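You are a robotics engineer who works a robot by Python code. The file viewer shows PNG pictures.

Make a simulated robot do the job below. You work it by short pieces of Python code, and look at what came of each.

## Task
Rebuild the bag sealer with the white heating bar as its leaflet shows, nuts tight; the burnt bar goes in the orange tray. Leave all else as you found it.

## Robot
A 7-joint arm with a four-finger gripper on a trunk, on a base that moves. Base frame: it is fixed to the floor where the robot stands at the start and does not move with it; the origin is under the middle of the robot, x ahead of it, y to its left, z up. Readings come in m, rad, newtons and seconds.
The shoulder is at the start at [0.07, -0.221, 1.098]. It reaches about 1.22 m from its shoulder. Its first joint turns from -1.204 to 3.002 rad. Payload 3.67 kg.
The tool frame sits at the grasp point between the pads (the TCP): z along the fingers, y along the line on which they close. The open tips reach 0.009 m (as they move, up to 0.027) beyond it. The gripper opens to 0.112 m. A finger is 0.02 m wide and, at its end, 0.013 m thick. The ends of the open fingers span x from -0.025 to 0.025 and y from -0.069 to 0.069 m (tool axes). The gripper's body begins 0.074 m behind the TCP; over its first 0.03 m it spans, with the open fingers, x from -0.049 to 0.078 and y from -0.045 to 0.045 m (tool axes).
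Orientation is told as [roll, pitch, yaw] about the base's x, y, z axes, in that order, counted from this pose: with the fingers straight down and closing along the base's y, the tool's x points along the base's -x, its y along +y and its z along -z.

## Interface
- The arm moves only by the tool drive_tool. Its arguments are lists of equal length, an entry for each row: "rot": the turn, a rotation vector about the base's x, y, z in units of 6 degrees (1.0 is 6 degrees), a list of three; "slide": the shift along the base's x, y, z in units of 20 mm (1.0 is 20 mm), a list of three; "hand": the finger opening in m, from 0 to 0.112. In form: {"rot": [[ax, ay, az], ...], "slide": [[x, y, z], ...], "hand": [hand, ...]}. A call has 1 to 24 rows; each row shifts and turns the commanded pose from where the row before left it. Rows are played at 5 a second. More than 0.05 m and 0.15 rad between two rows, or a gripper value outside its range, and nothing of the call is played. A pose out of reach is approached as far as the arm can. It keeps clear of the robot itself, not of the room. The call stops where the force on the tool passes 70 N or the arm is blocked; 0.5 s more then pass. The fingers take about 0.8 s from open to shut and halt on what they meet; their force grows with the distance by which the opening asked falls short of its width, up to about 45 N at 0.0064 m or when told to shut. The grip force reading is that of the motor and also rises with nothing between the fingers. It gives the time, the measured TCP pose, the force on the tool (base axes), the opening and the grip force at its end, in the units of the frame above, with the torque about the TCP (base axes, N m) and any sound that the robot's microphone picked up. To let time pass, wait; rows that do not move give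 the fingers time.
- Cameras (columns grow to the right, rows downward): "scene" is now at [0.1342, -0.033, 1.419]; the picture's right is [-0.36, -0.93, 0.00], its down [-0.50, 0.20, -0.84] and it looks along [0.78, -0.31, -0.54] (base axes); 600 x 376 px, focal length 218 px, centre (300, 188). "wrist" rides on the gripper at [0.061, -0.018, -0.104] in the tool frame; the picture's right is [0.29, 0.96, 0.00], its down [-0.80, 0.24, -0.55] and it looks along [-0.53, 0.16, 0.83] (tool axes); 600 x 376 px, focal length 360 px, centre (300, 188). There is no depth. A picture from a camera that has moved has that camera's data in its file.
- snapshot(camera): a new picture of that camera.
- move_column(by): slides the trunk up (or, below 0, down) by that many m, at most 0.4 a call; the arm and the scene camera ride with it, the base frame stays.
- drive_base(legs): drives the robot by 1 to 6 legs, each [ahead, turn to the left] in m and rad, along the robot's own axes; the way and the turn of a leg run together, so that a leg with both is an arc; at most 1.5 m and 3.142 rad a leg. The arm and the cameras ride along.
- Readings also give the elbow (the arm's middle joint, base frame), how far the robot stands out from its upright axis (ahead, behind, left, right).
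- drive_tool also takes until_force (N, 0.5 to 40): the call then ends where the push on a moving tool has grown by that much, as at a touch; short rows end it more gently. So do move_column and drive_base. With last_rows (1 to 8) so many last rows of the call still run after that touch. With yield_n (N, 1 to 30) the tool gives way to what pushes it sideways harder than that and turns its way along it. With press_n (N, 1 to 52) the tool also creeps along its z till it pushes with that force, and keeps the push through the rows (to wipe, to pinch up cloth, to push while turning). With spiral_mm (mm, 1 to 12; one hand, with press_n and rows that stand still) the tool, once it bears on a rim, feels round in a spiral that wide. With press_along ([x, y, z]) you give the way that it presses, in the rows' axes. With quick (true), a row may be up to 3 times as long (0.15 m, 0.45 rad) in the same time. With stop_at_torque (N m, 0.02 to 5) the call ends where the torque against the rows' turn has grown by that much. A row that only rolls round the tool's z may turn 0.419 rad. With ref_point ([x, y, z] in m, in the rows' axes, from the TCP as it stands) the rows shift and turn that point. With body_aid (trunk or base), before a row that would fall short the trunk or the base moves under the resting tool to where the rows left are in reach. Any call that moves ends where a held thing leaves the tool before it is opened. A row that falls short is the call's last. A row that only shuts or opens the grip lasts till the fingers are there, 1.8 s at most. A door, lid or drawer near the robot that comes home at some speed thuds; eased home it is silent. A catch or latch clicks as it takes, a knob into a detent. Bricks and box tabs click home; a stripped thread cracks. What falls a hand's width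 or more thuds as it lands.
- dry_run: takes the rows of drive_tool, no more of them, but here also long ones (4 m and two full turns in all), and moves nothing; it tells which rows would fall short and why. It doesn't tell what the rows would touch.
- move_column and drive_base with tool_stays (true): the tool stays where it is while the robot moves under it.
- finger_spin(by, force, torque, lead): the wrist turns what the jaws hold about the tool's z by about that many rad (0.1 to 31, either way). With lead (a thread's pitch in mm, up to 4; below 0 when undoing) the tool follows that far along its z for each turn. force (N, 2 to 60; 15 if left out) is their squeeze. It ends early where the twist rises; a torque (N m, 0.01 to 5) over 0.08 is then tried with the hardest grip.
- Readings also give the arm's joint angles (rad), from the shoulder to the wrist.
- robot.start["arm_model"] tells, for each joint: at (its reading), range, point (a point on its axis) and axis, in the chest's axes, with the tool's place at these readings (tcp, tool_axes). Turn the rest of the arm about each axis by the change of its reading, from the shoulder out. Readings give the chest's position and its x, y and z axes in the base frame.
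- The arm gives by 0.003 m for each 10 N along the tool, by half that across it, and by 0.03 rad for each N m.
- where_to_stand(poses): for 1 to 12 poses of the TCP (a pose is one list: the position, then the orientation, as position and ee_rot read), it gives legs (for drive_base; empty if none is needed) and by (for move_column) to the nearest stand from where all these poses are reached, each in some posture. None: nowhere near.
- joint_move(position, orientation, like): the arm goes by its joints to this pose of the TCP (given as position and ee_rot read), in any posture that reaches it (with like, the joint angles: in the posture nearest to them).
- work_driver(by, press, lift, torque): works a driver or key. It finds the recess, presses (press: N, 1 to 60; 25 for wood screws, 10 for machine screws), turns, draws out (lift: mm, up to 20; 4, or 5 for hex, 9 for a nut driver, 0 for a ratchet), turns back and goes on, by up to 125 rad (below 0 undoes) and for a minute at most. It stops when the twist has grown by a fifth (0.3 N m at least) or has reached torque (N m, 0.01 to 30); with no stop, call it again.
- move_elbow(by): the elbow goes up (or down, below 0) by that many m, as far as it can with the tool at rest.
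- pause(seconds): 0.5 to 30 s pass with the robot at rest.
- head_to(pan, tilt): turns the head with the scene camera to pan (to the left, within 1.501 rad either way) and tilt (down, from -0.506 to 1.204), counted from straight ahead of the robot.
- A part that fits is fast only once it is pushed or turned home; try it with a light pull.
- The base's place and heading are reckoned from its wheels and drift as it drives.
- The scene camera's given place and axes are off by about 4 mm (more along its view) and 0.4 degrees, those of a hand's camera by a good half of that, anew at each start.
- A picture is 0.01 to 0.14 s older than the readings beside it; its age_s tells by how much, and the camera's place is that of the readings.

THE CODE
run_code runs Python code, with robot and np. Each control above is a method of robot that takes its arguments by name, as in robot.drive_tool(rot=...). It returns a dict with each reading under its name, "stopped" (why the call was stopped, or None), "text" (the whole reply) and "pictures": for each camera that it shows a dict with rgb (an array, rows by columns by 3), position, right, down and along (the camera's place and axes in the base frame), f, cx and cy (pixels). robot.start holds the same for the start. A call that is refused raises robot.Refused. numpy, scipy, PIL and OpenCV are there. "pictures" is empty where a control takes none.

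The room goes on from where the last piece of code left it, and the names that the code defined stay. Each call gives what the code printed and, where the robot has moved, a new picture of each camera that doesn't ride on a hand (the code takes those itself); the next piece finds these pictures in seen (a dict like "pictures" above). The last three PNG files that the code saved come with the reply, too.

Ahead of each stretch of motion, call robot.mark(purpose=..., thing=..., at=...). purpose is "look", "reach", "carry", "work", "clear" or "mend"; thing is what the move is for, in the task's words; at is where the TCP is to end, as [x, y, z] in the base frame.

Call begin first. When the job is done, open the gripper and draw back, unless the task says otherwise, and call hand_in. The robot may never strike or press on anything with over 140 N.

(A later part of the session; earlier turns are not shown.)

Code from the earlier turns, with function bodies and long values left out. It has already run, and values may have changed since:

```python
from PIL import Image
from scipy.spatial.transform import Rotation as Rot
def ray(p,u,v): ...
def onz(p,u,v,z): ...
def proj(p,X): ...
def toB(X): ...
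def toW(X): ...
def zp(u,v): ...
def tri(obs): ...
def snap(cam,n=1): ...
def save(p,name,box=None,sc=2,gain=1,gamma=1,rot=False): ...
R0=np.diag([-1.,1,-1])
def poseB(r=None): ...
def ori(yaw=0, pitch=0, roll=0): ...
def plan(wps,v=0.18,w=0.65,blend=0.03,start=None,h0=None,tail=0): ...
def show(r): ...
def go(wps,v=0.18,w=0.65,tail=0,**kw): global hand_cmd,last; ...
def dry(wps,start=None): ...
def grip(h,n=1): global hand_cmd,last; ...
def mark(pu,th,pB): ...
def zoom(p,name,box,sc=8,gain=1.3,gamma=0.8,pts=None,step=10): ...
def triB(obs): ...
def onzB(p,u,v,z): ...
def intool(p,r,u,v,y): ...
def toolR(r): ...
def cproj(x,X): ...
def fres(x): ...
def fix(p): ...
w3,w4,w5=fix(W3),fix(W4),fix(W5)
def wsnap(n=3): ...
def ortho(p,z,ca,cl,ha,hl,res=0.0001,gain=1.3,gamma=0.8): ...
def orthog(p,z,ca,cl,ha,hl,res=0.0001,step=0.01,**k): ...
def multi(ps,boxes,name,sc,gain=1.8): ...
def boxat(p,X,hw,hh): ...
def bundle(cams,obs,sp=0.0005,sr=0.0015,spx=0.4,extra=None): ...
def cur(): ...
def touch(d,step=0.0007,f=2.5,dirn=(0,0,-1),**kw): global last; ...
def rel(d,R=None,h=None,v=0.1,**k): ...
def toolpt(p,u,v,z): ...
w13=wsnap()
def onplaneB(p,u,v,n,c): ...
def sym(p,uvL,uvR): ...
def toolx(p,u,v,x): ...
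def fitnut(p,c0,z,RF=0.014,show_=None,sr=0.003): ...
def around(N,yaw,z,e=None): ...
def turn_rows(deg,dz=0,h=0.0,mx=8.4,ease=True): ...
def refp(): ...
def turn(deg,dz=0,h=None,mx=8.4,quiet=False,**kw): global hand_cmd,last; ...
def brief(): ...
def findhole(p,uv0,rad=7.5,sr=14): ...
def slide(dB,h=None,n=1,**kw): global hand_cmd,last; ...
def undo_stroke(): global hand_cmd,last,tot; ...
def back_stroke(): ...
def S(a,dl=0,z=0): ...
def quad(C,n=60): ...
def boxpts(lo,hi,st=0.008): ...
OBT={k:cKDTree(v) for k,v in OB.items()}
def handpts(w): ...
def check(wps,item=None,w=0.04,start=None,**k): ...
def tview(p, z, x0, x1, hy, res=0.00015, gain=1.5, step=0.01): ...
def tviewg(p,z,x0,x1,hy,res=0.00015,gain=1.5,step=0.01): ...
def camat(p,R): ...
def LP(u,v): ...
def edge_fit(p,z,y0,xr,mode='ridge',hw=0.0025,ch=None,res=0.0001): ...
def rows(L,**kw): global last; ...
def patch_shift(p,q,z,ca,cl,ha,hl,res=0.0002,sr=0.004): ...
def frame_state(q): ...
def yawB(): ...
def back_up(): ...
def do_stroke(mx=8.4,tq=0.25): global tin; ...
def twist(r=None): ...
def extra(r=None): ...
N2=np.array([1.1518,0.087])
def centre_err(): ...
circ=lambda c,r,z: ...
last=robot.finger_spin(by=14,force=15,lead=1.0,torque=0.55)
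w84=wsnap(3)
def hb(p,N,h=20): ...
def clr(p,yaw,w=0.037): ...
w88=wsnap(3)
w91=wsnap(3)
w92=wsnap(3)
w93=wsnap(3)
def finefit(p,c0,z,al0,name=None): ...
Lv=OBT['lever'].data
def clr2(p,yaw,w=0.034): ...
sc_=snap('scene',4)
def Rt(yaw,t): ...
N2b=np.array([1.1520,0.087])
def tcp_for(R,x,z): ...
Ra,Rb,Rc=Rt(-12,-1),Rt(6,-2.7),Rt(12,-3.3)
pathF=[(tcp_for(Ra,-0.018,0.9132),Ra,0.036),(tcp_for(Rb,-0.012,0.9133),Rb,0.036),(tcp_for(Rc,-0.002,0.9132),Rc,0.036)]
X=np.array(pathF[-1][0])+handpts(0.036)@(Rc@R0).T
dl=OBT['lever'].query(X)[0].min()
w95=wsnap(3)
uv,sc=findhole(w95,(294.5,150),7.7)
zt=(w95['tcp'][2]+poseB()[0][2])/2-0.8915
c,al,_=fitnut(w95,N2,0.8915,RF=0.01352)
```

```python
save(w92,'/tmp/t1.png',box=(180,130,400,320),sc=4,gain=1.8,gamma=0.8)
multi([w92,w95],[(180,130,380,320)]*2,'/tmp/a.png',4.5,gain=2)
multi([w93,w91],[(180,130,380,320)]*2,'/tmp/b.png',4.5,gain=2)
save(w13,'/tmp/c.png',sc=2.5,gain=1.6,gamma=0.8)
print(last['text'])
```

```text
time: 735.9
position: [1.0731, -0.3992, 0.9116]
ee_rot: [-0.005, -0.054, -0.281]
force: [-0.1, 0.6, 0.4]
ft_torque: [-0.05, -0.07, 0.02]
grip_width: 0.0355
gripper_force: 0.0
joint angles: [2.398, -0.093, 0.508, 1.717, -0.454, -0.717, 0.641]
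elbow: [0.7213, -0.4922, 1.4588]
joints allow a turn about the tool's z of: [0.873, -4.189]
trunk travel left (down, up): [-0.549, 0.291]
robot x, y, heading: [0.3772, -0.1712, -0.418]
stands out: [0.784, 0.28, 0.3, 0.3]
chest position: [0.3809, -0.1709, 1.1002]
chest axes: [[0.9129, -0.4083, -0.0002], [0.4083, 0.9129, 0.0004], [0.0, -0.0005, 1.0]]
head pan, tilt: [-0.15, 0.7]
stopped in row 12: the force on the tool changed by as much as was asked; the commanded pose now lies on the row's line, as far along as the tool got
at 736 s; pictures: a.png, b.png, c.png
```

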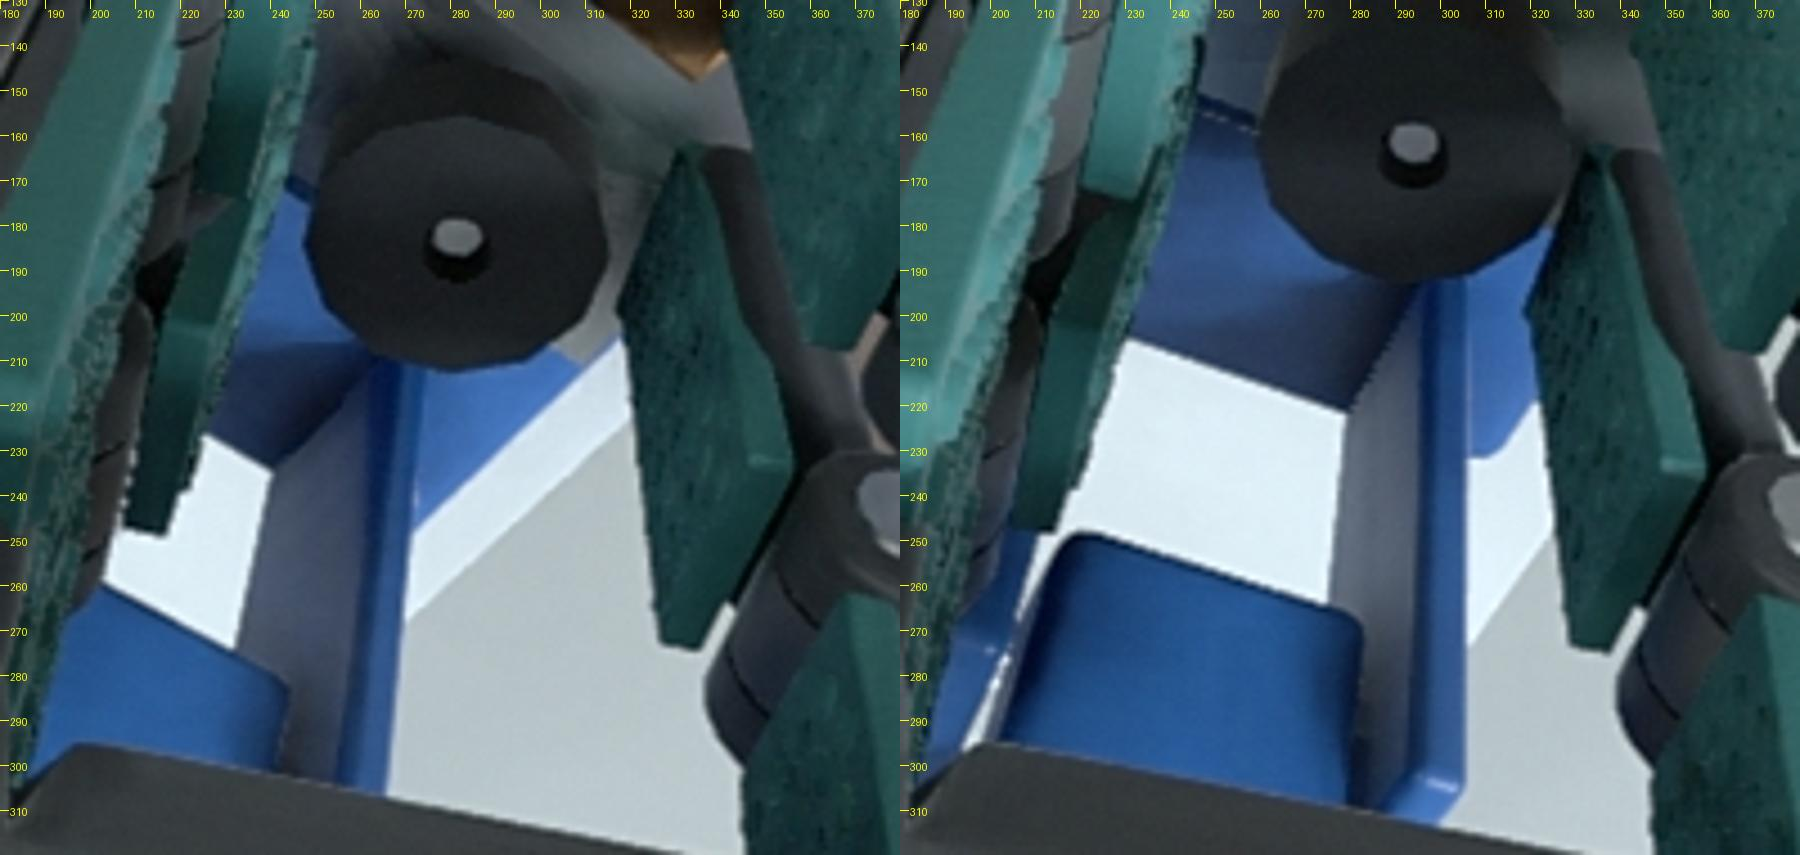

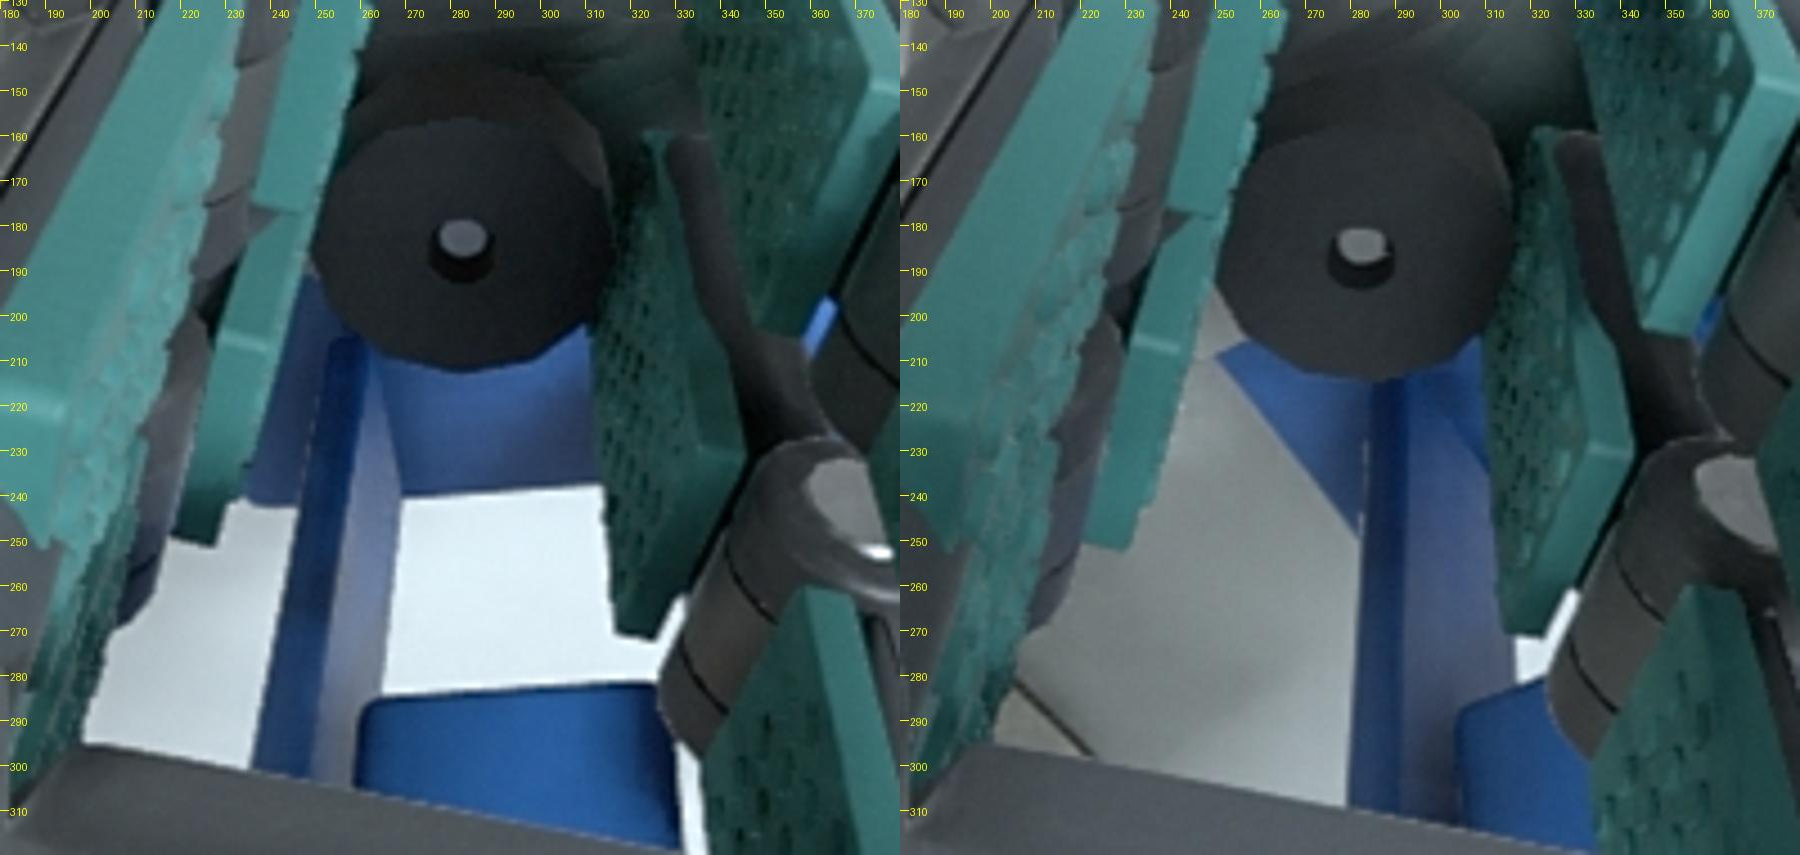

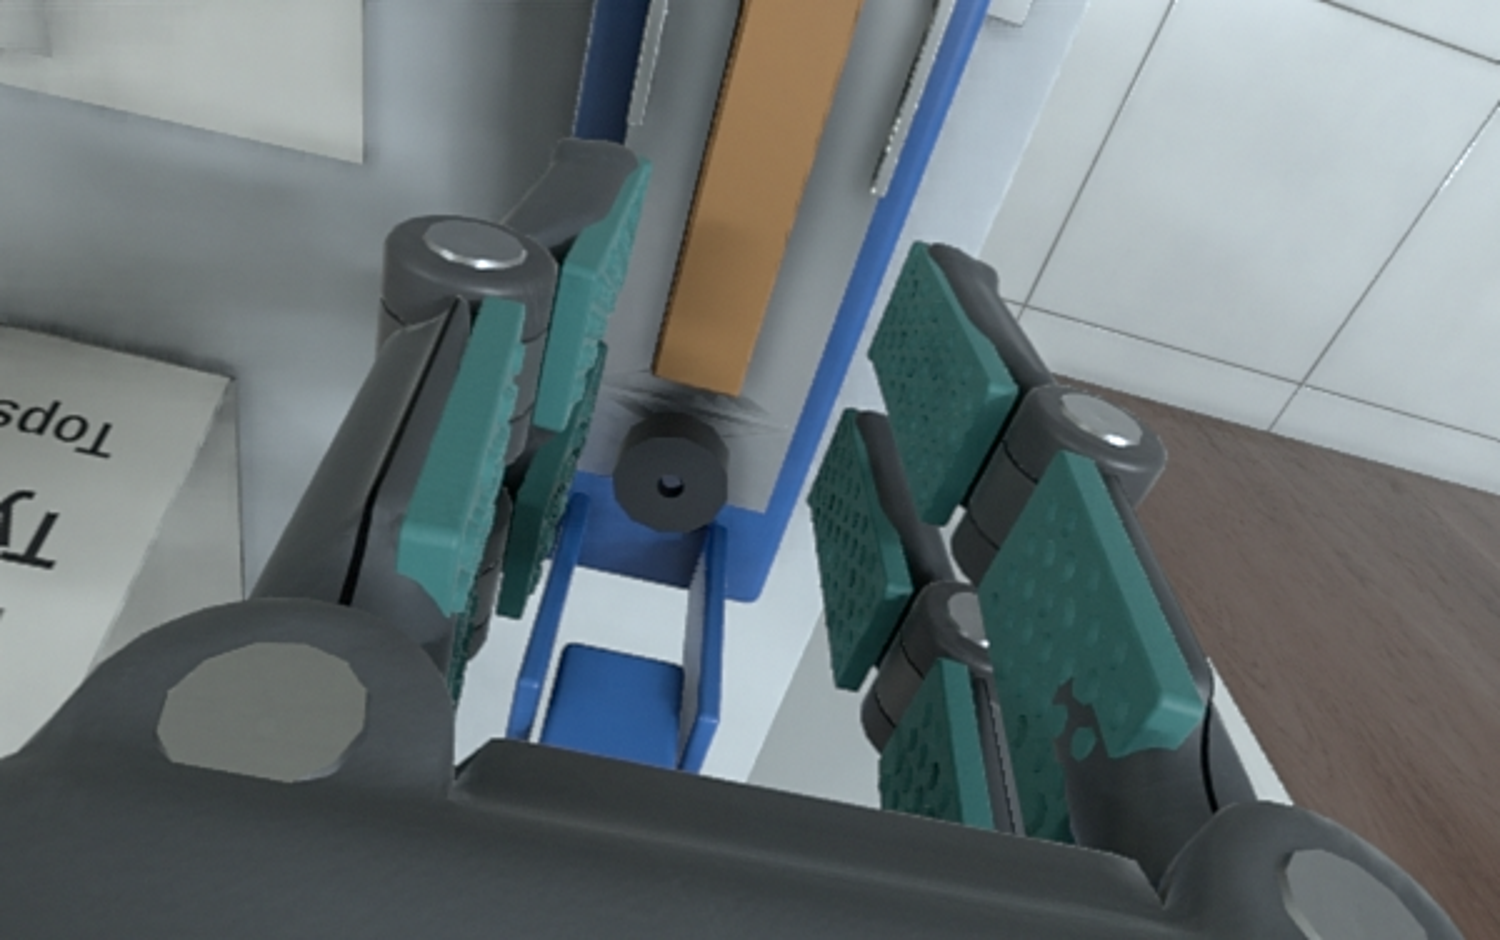

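```python
def tri(obs):
    A=np.zeros((3,3));b=np.zeros(3);rs=[]
    for p,u,v in obs:
        o,d=ray(p,u,v);o=toB(o);d=toB(d);d=d/np.linalg.norm(d);M=np.eye(3)-np.outer(d,d);A+=M;b+=M@o;rs.append((M,o))
    X=np.linalg.solve(A,b);return X.round(4),[round(float(np.linalg.norm(M@(X-o))),4) for M,o in rs]
print(tri([(w13,282.8,287.6),(w95,299.5,304),(w88,291.5,282.5)]))
print(tri([(w13,210.8,273.2),(w95,194,274)]))
for z in (0.93,0.935,0.94): print(z,onzB(w95,299.5,304,z).round(4),onzB(w95,194,274,z).round(4))
p,R=poseB();RR=R@R0
for y in (-0.031,-0.018,0.018,0.031):
    print(y,[(p+RR@np.array([-0.025,y,z])).round(4) for z in (0.027,-0.02)])
print(w95['tcp'])
```

```text
(array([1.1905, 0.1093, 0.9266]), [0.0004, 0.0013, 0.0011])
(array([1.1991, 0.0667, 0.9209]), [0.0013, 0.0013])
0.93 [1.1877 0.1067 0.93  ] [1.1889 0.0651 0.93  ]
0.935 [1.1813 0.1038 0.935 ] [1.1825 0.0646 0.935 ]
0.94 [1.175  0.1009 0.94  ] [1.1761 0.0641 0.94  ]
-0.031 [array([1.1726, 0.0576, 0.8861]), array([1.17  , 0.0575, 0.9331])]
-0.018 [array([1.1706, 0.0705, 0.8861]), array([1.1681, 0.0703, 0.933 ])]
0.018 [array([1.1653, 0.1061, 0.8859]), array([1.1628, 0.1059, 0.9328])]
0.031 [array([1.1634, 0.1189, 0.8858]), array([1.1608, 0.1188, 0.9328])]
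[1.14321463 0.08342531 0.91416704]
at 736 s; pictures: none, as the robot has not moved
```

```python
d=RR@np.array([-0.0062,0.0015,0]);d[2]=0.0003;print(d)
rows([([0.0005,d[1]*0.5,0.0003],[0,0,0.5])]+[([(d[0]-0.0005)/4,d[1]*0.125,0],[0,0,0.7])]*4,until_force=3.5)
w96=wsnap(3);uv,sc=findhole(w96,(294.5,150),7.7);zt=(w96['tcp'][2]+poseB()[0][2])/2-0.8915
print(uv,sc,zt,toolpt(w96,*uv,zt),w96['tcp'])
c,al,_=fitnut(w96,N2,0.8915,RF=0.01352);print(finefit(w96,c,0.8915,al)[:3])
save(w96,'/tmp/a.png',sc=2,gain=1.6,gamma=0.8)
multi([w84,w96],[(240,90,350,200)]*2,'/tmp/b.png',6,gain=3)
```

```text
[0.0059001  0.00240247 0.0003    ]
t 737.0 pB [1.1419 0.0855 0.9123] rpy [-0.29 -3.55  9.4 ] F [-2.1  1.2  0.7] T [-0.12 -0.22  0.03] grip 0.0355 0.1 stop stopped in row 3: the force on the tool changed by as much as was asked; the commanded pose now lies on the row's line, as far along as the tool got
  q [2.398, -0.094, 0.508, 1.719, -0.461, -0.712, 0.63] elbow [ 0.86 -0.15  1.46] {"joints allow a turn about the tool's z of": [0.873, -4.014], 'stopped in row 3': "the force on the tool changed by as much as was asked; the commanded pose now lies on the row's line, as far along as the tool got"}
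(np.float64(293.0), np.float64(162.25)) 0.5 0.02087176865094198 [-0.00717976  0.00116406  0.02087177] [1.14348777 0.08504728 0.91244354]
(array([1.1519, 0.0875]), np.float64(2.1), np.float64(13.76))
at 737 s; pictures: scene, a.png, b.png
```

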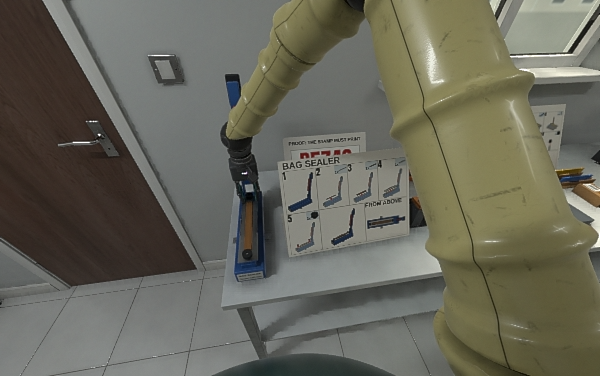

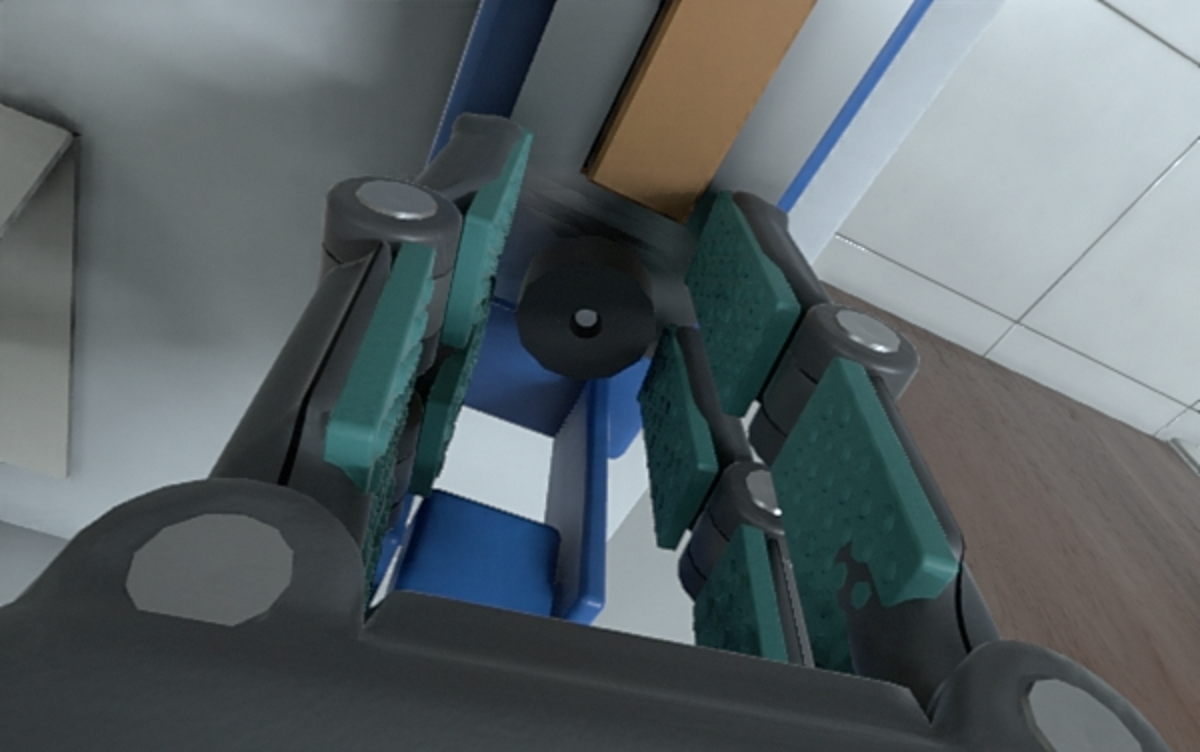

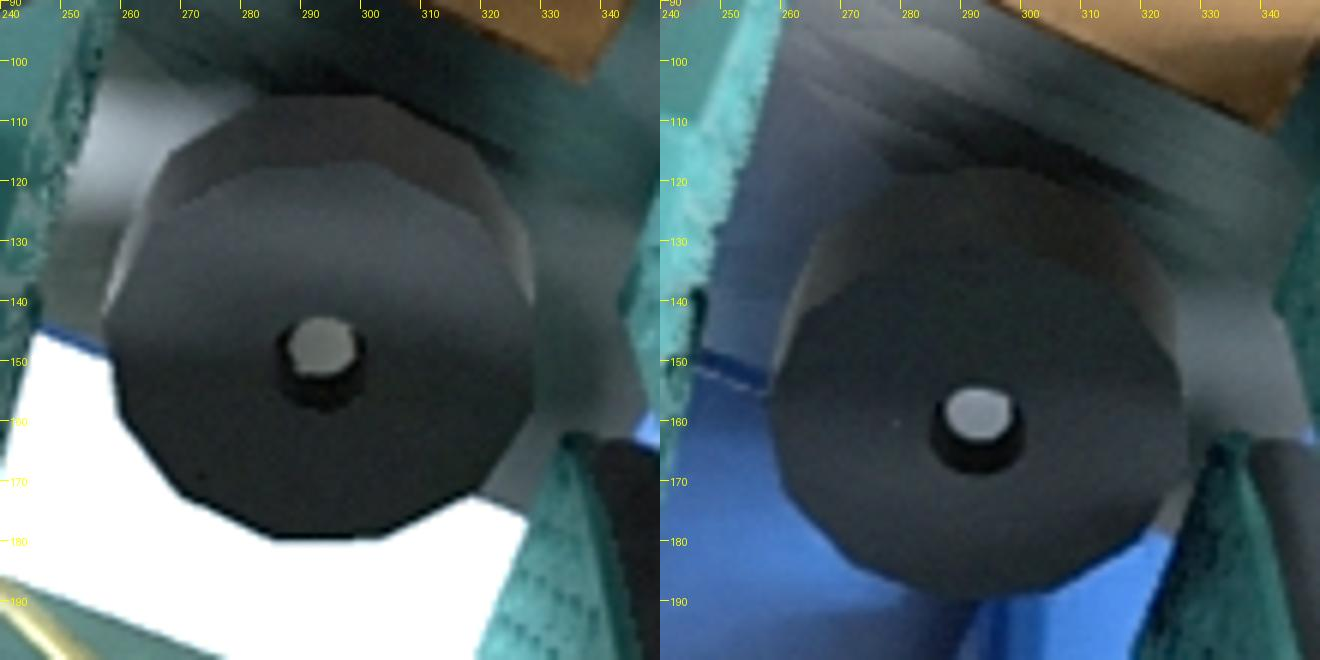

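```python
zc=0.9126
rel=onzB(w96,*uv,0.8915+w96['tcp'][2]-zc)-w96['tcp'];print(rel)
R1=w96['R']
for t in (-6.4,-6.8,-7.2):
    Rn=Rt(9.4,t);RRn=Rn@R0
    ztcp=0.8843-(RRn@np.array([0.025,0.014,0.027]))[2]
    v0=RRn@np.array([-0.0025,0.0004,0]);ax=RRn[:,2];k=((0.8915-ztcp)-v0[2])/ax[2]
    dT=rel-(v0+k*ax);dT[2]=ztcp-zc
    print(t,'ztcp',round(ztcp,4),'top at',round(k,4),'dT',dT.round(4),[((dT+RRn@np.array([-0.049,0,-h]))-R1@np.array([-0.049,0,-h])).round(4) for h in(0.075,0.1)])
sc_=snap('scene',4);zoom(sc_,'/tmp/a.png',(190,60,300,220),7,gain=1.8)
```

```text
[ 0.00853735  0.00261907 -0.0211    ]
-6.4 ztcp 0.9141 top at 0.023 dT [0.0036 0.0018 0.0015] [array([-0.0005,  0.0021,  0.0037]), array([-0.0018,  0.0023,  0.0035])]
-6.8 ztcp 0.9143 top at 0.0232 dT [0.0034 0.0018 0.0017] [array([-0.0012,  0.0021,  0.0041]), array([-0.0027,  0.0023,  0.004 ])]
-7.2 ztcp 0.9145 top at 0.0235 dT [0.0032 0.0018 0.0019] [array([-0.002 ,  0.0021,  0.0045]), array([-0.0036,  0.0023,  0.0044])]
at 737 s; pictures: a.png
```

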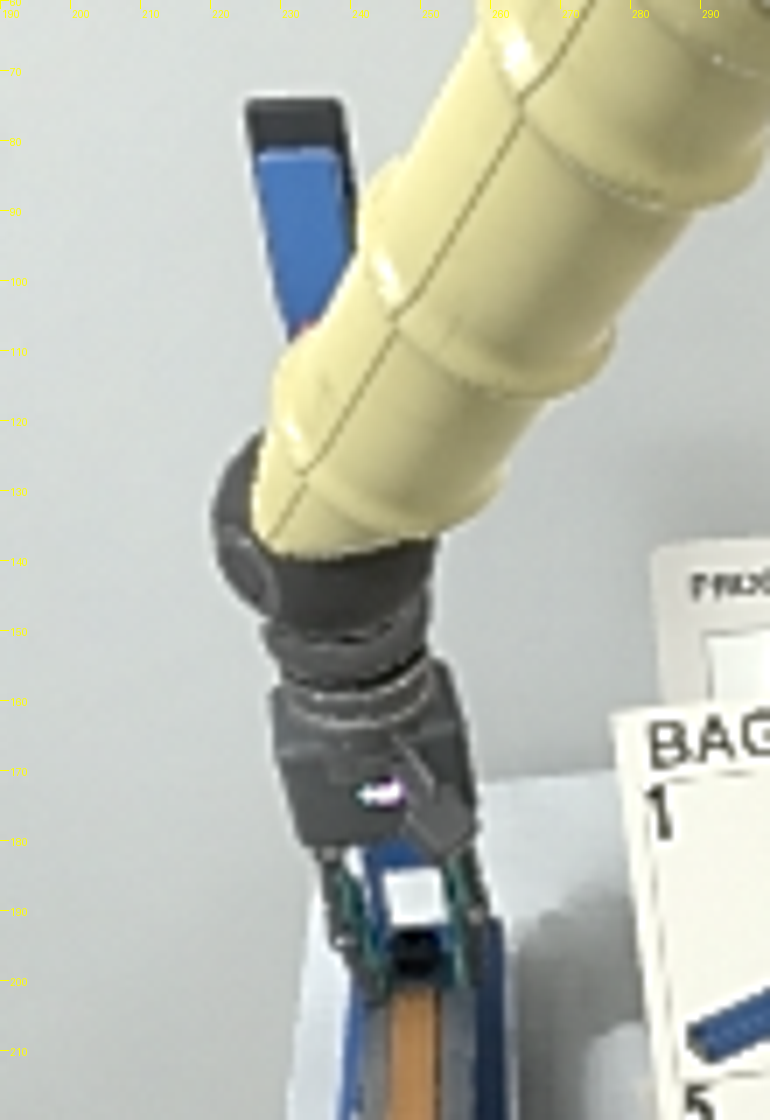

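```python
dT=np.array([0.0033,0.0016,0.0013])
rows([(dT*[0.15,0.3,0.45],[0,-1.1,0]),(dT*[0.4,0.35,0.35],[0,-1.25,0]),(dT*[0.45,0.35,0.2],[0,-1.15,0])],until_force=5)
w97=wsnap(3);uv,sc=findhole(w97,(294.5,150),7.7)
c,al,_=fitnut(w97,N2,0.8915,RF=0.01352);ff=finefit(w97,c,0.8915,al);print(ff[:3],w97['tcp'])
print(uv,sc,toolpt(w97,*uv,0.0228))
save(w97,'/tmp/a.png',sc=2,gain=1.6,gamma=0.8)
multi([w84,w97],[(240,90,350,200)]*2,'/tmp/b.png',6,gain=3)
```

```text
t 738.1 pB [1.1466 0.0875 0.9147] rpy [-1.15 -6.7  10.08] F [-0.3 -0.   0.2] T [-0.   -0.01  0.  ] grip 0.0355 0.1 stop None
  q [2.424, -0.12, 0.492, 1.74, -0.48, -0.653, 0.651] elbow [ 0.85 -0.13  1.47] {"joints allow a turn about the tool's z of": [0.698, -4.189]}
(array([1.152 , 0.0877]), np.float64(2.1), np.float64(13.9)) [1.14554787 0.08714985 0.91584178]
(np.float64(292.75), np.float64(149.25)) 0.45 [-0.00259095 -0.00030454  0.0228    ]
at 738 s; pictures: scene, a.png, b.png
```

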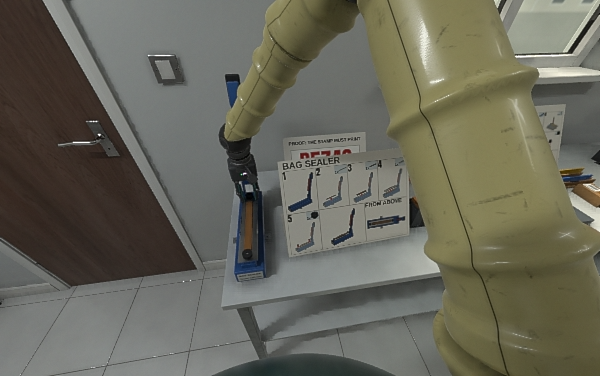

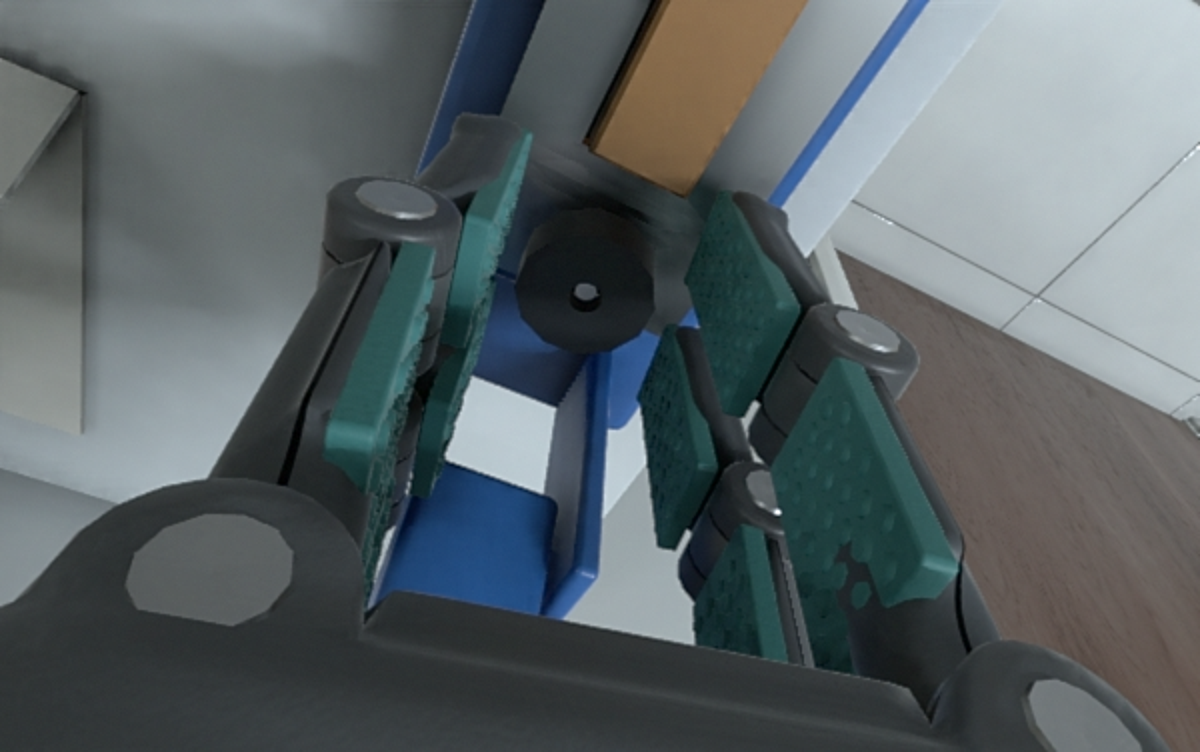

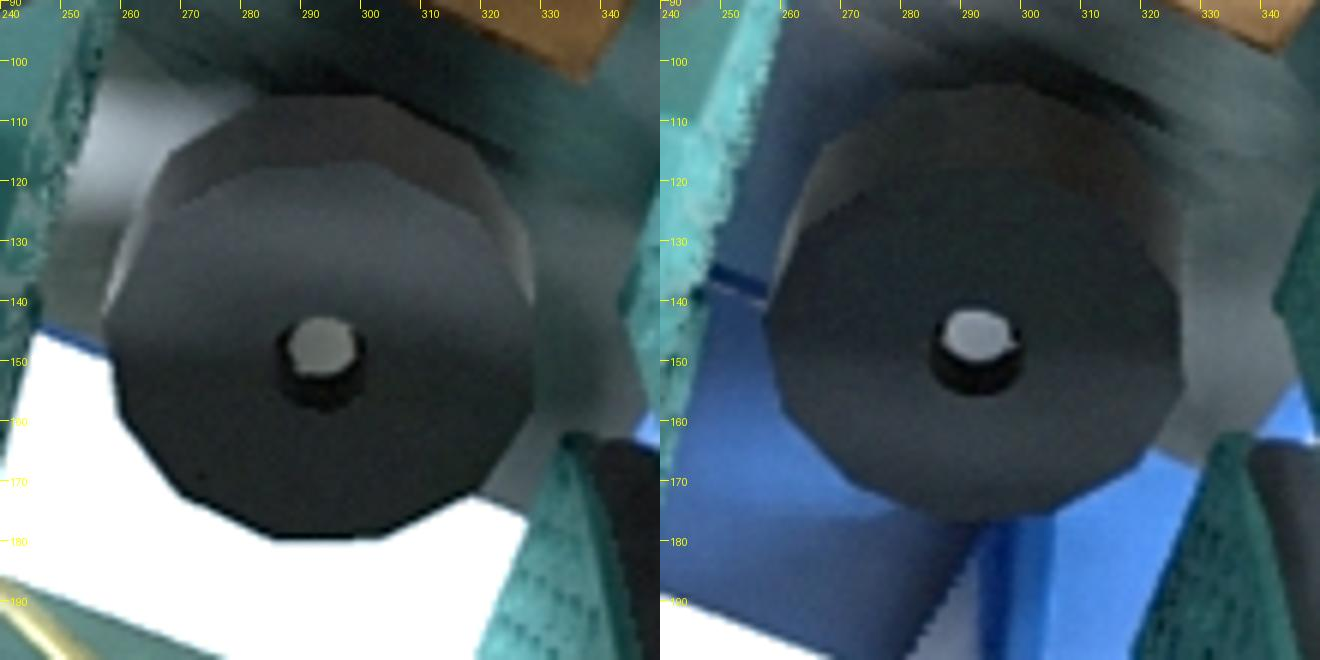

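```python
OFF=np.array([-0.0024,0.0,0.023])
mark('work','rear nut',[1.146,0.088,0.914])
slide([0,-0.0003,-0.0009],0.0);brief();t0=twist();print(t0)
w98=wsnap(3);c,al,_=fitnut(w98,N2,0.8915,RF=0.01352);print(finefit(w98,c,0.8915,al)[:3],yawB())
assert np.linalg.norm(last['force'])<12 and 0.022<last['grip_width']<0.029
if t0<0.4:
    turn(-18,0,mx=0.8,stop_at_torque=max(0.5-max(t0,0),0.12));print(twist(),extra())
w99=wsnap(3);c,al,_=fitnut(w99,N2,0.8915,RF=0.01352);print(finefit(w99,c,0.8915,al)[:3],yawB())
multi([w97,w98,w99],[(248,100,338,190)]*3,'/tmp/b.png',6,gain=3)
save(w99,'/tmp/a.png',sc=2,gain=1.6,gamma=0.8)
```

```text
t 738.6 axis [1.1509 0.0874 0.8919] rpy [-1.  -6.8 10.2] F [ 4.1  0.8 -0.3] T [ 0.03 -0.05  0.12] g 0.0249 None 
0.118
(array([1.153 , 0.0865]), np.float64(1.8), np.float64(13.75)) 10.198648753328657
t 744.8 axis [1.1524 0.0864 0.8923] rpy [-0.9 -6.6 -7.3] F [ 3.  -4.1 -0.7] T [-0.08 -0.02  0.49] g 0.0243 None 
0.507 {}
(array([1.1527, 0.0871]), np.float64(15.1), np.float64(13.88)) -7.276563998161452
at 745 s; pictures: scene, b.png, a.png
```

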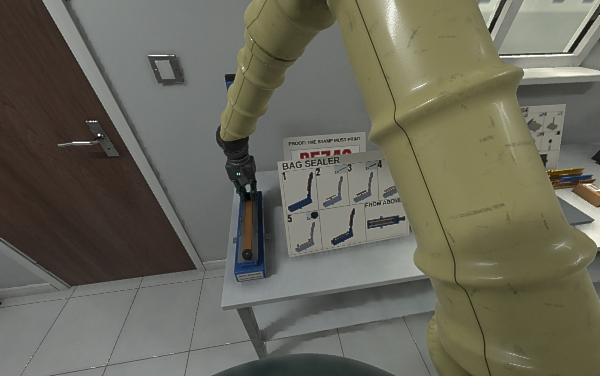

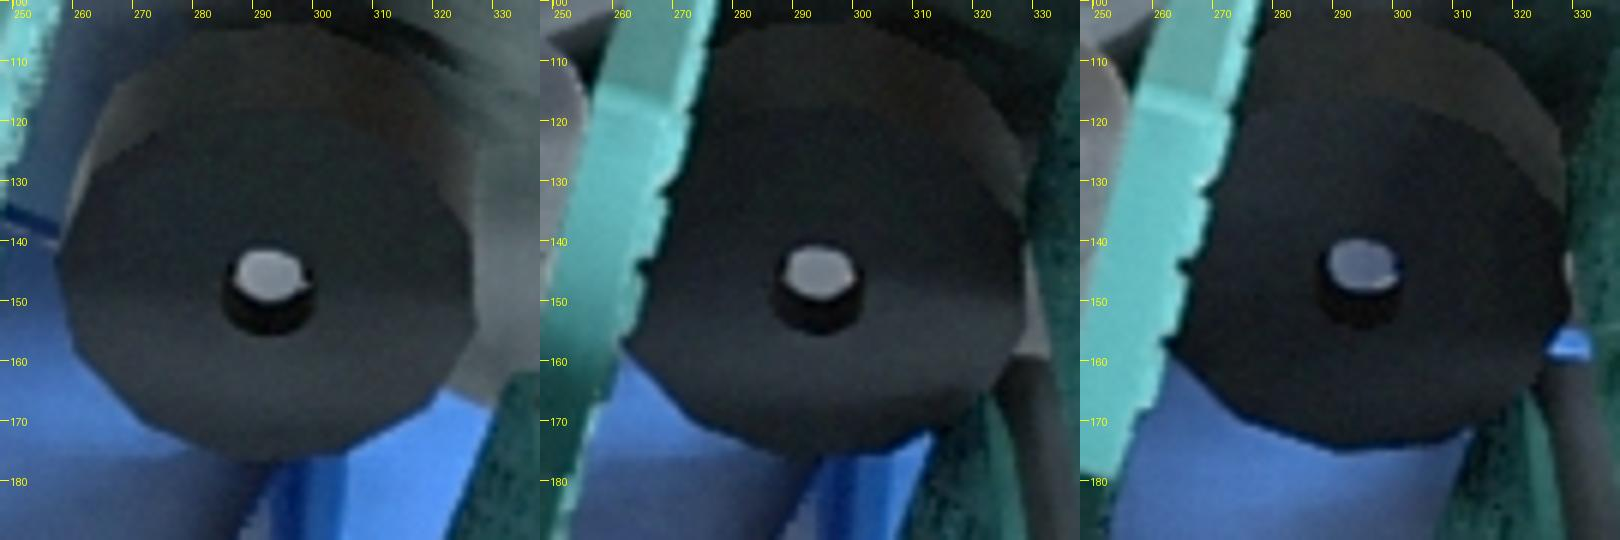

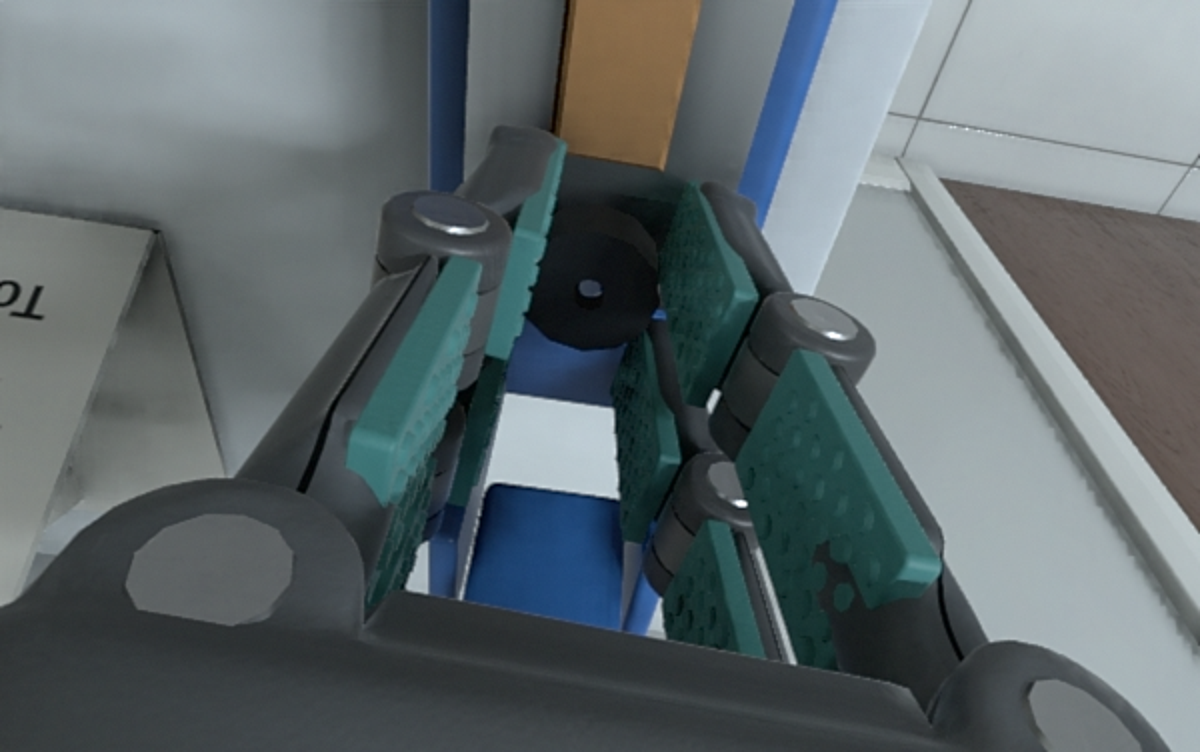

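```python
mark('clear','rear nut',[0.86,0.10,1.09])
slide([0,0,0],0.038)
w100=wsnap(3);c,al,_=fitnut(w100,N2,0.8915,RF=0.01352);print(finefit(w100,c,0.8915,al)[:3],yawB())
p,R=poseB()
pathE=[([p[0]-0.008,p[1]+0.001,0.94],R,0.038,0.08),([1.05,0.10,1.0],-8,0.06),([0.86,0.10,1.09],-12,0.10)]
check(pathE,None,0.06)
go(pathE,v=0.2)
w101=wsnap(4);save(w101,'/tmp/a.png',sc=2.5,gain=1.3,gamma=0.85)
sE=snap('scene',4);save(sE,'/tmp/b.png',sc=2.5,gain=1.5,gamma=0.85)
Image.fromarray(orthog(w101,0.8774,1.03,0.085,0.16,0.06,0.0003,step=0.02,gain=1.4)).save('/tmp/c.png')
```

```text
(array([1.1527, 0.0871]), np.float64(17.1), np.float64(13.88)) -7.333859777674544
13 rows {('hand', 'lever'): (0.008, 0), ('hand', 'sealer'): (0.038, 0), ('hand', 'rail'): (0.003, 0), ('hand', 'leaf'): (0.059, 5)}
t 748.8 pB [0.858  0.0995 1.0878] rpy [ -0.4    0.23 -12.89] F [0.1 0.6 0.4] T [ 0.04 -0.02  0.02] grip 0.1005 0.0 stop None
  q [2.899, 0.044, 0.812, 2.173, -0.274, -0.857, 1.208] elbow [ 0.64 -0.21  1.6 ] {"joints allow a turn about the tool's z of": [1.92, -5.061]}
at 749 s; pictures: scene, a.png, b.png, c.png
```

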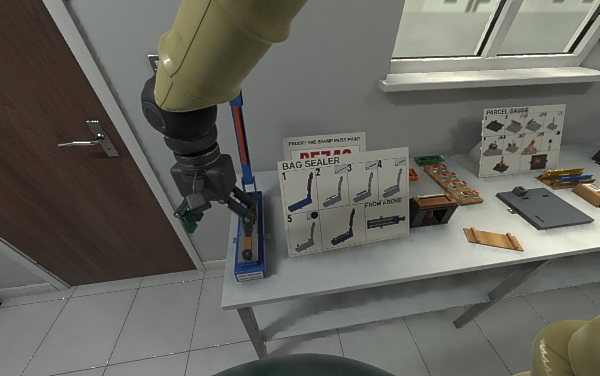

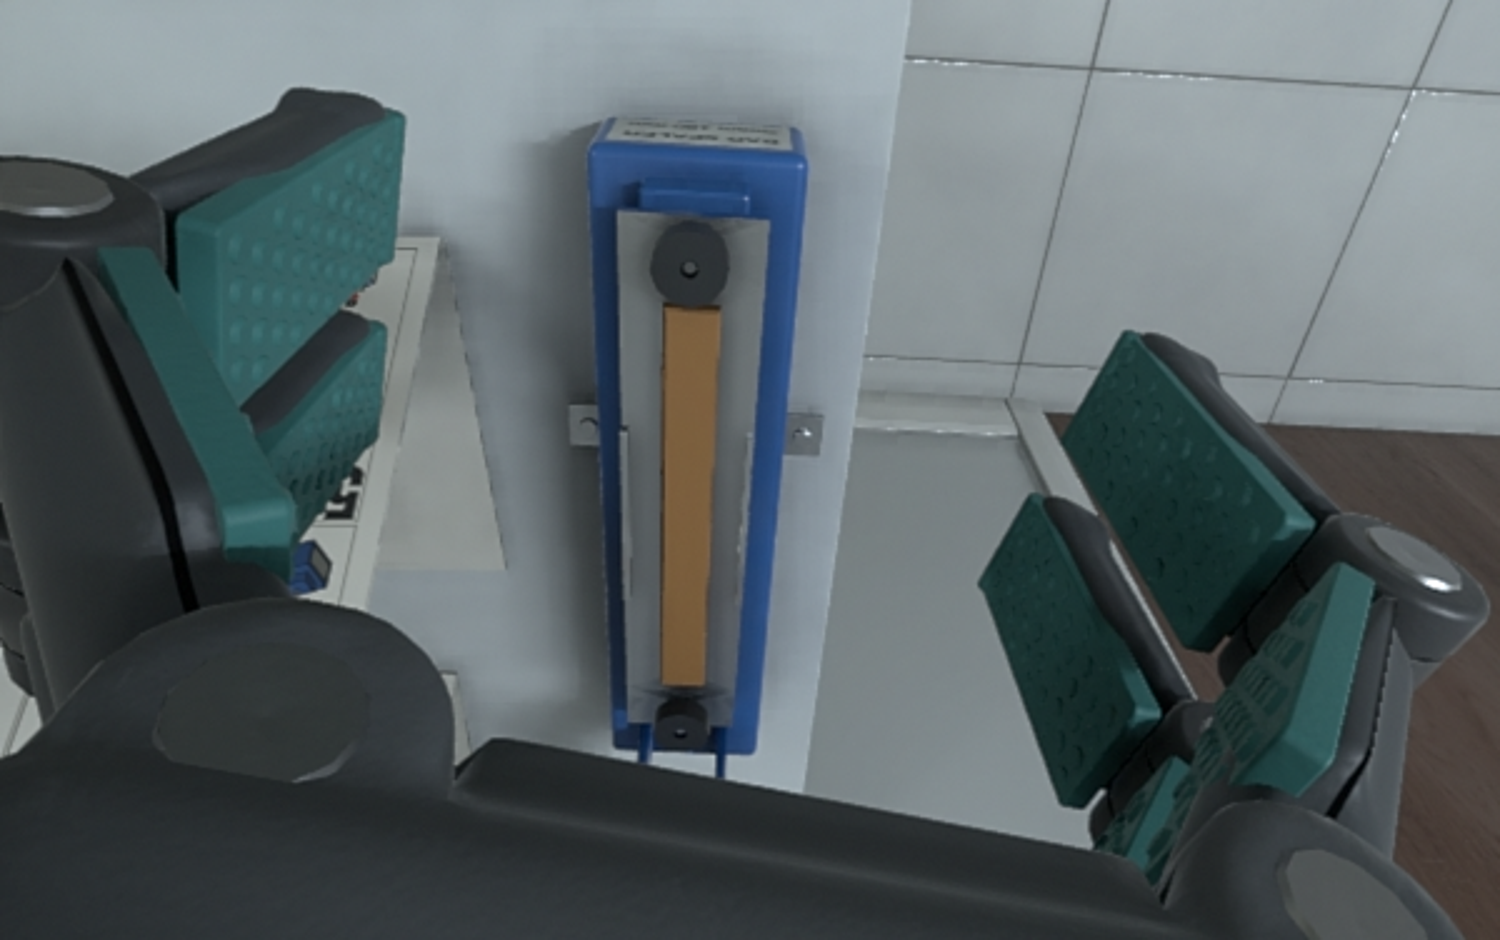

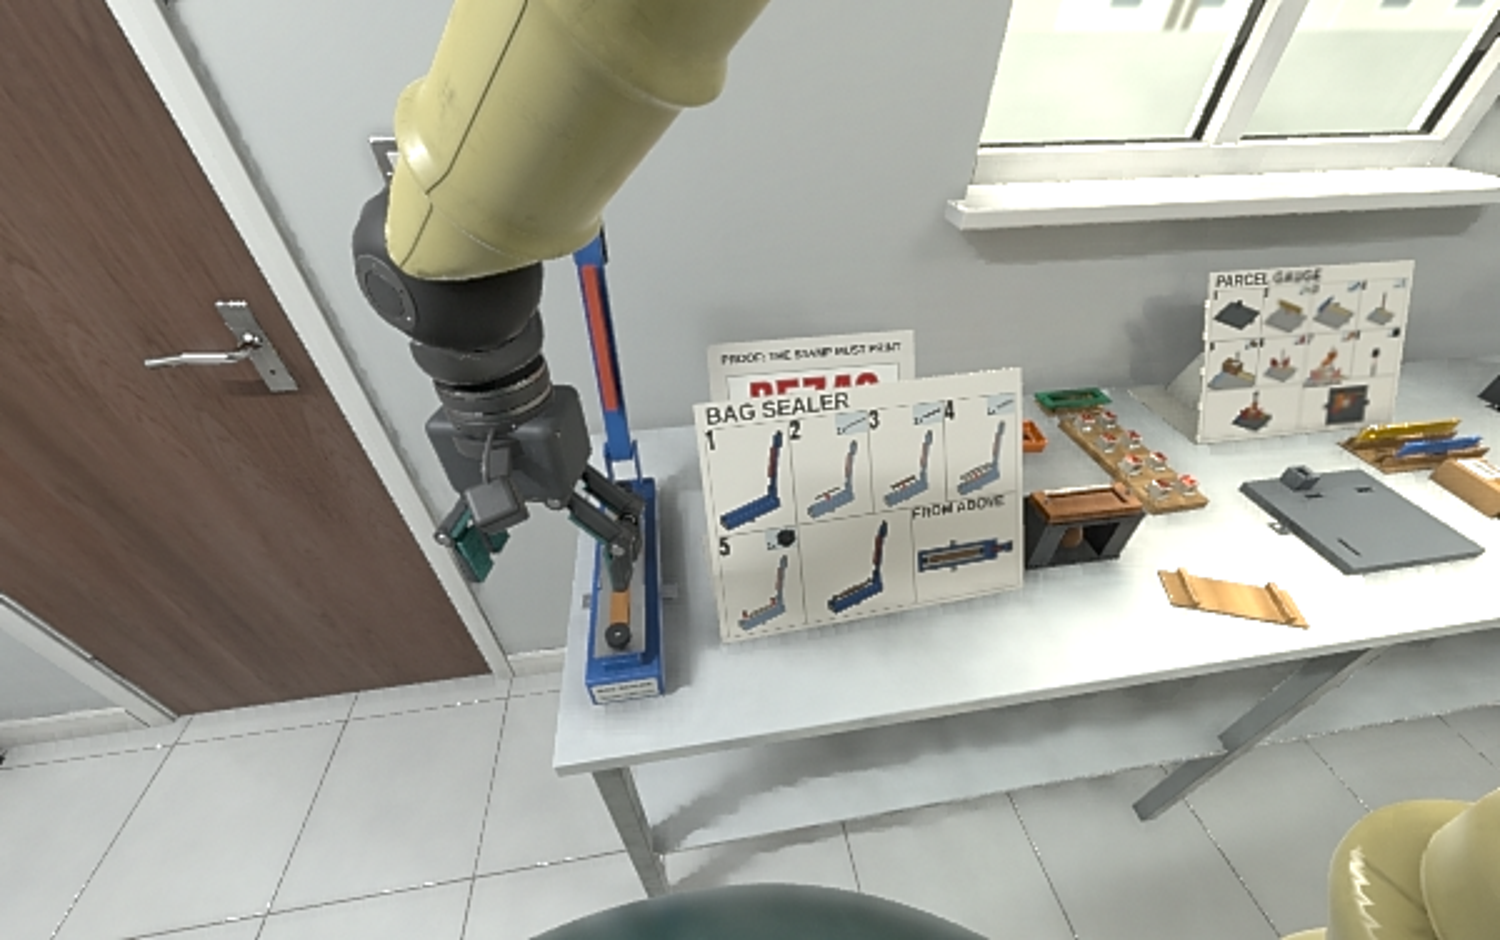

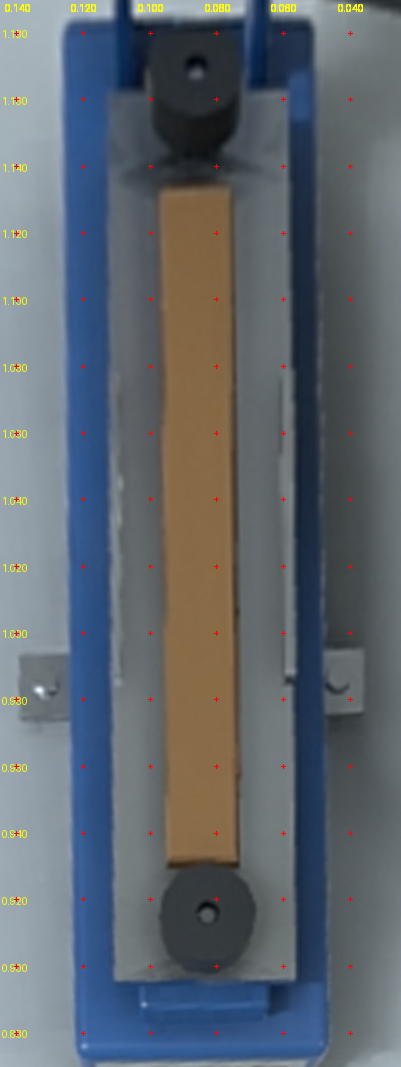

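```python
L=[]
for k,v in list(globals().items()):
    if isinstance(v,dict) and 'rgb' in v and 'f' in v and abs(v['f']-218)<8:
        dp=np.linalg.norm(np.array(v['position'])-np.array(sE['position']));da=np.linalg.norm(np.array(v['along'])-np.array(sE['along']))
        L.append((k,round(dp,3),round(da,3)))
print(L)
first=[k for k,dp,da in L if dp<0.05 and da<0.03][0];print(first)
multi([globals()[first],sE],[(210,60,600,320)]*2,'/tmp/a.png',2.4,gain=1.4)
Image.fromarray(np.hstack([orthog(p,0.8774,1.03,0.085,0.16,0.06,0.0003,step=0.02,gain=1.4) for p in (w4,w101)])).save('/tmp/c.png')
```

```text
[('P0', np.float64(0.418), np.float64(0.203)), ('P1', np.float64(0.446), np.float64(0.558)), ('P2', np.float64(0.415), np.float64(0.191)), ('P3', np.float64(0.004), np.float64(0.0)), ('P4', np.float64(0.004), np.float64(0.0)), ('P13', np.float64(0.003), np.float64(0.0)), ('P22', np.float64(0.002), np.float64(0.0)), ('P25', np.float64(0.002), np.float64(0.0)), ('P28', np.float64(0.002), np.float64(0.0)), ('P29', np.float64(0.001), np.float64(0.0)), ('P66', np.float64(0.001), np.float64(0.0)), ('P70', np.float64(0.001), np.float64(0.0)), ('sc_', np.float64(0.001), np.float64(0.0)), ('sE', np.float64(0.0), np.float64(0.0))]
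P3
at 749 s; pictures: a.png, c.png
```

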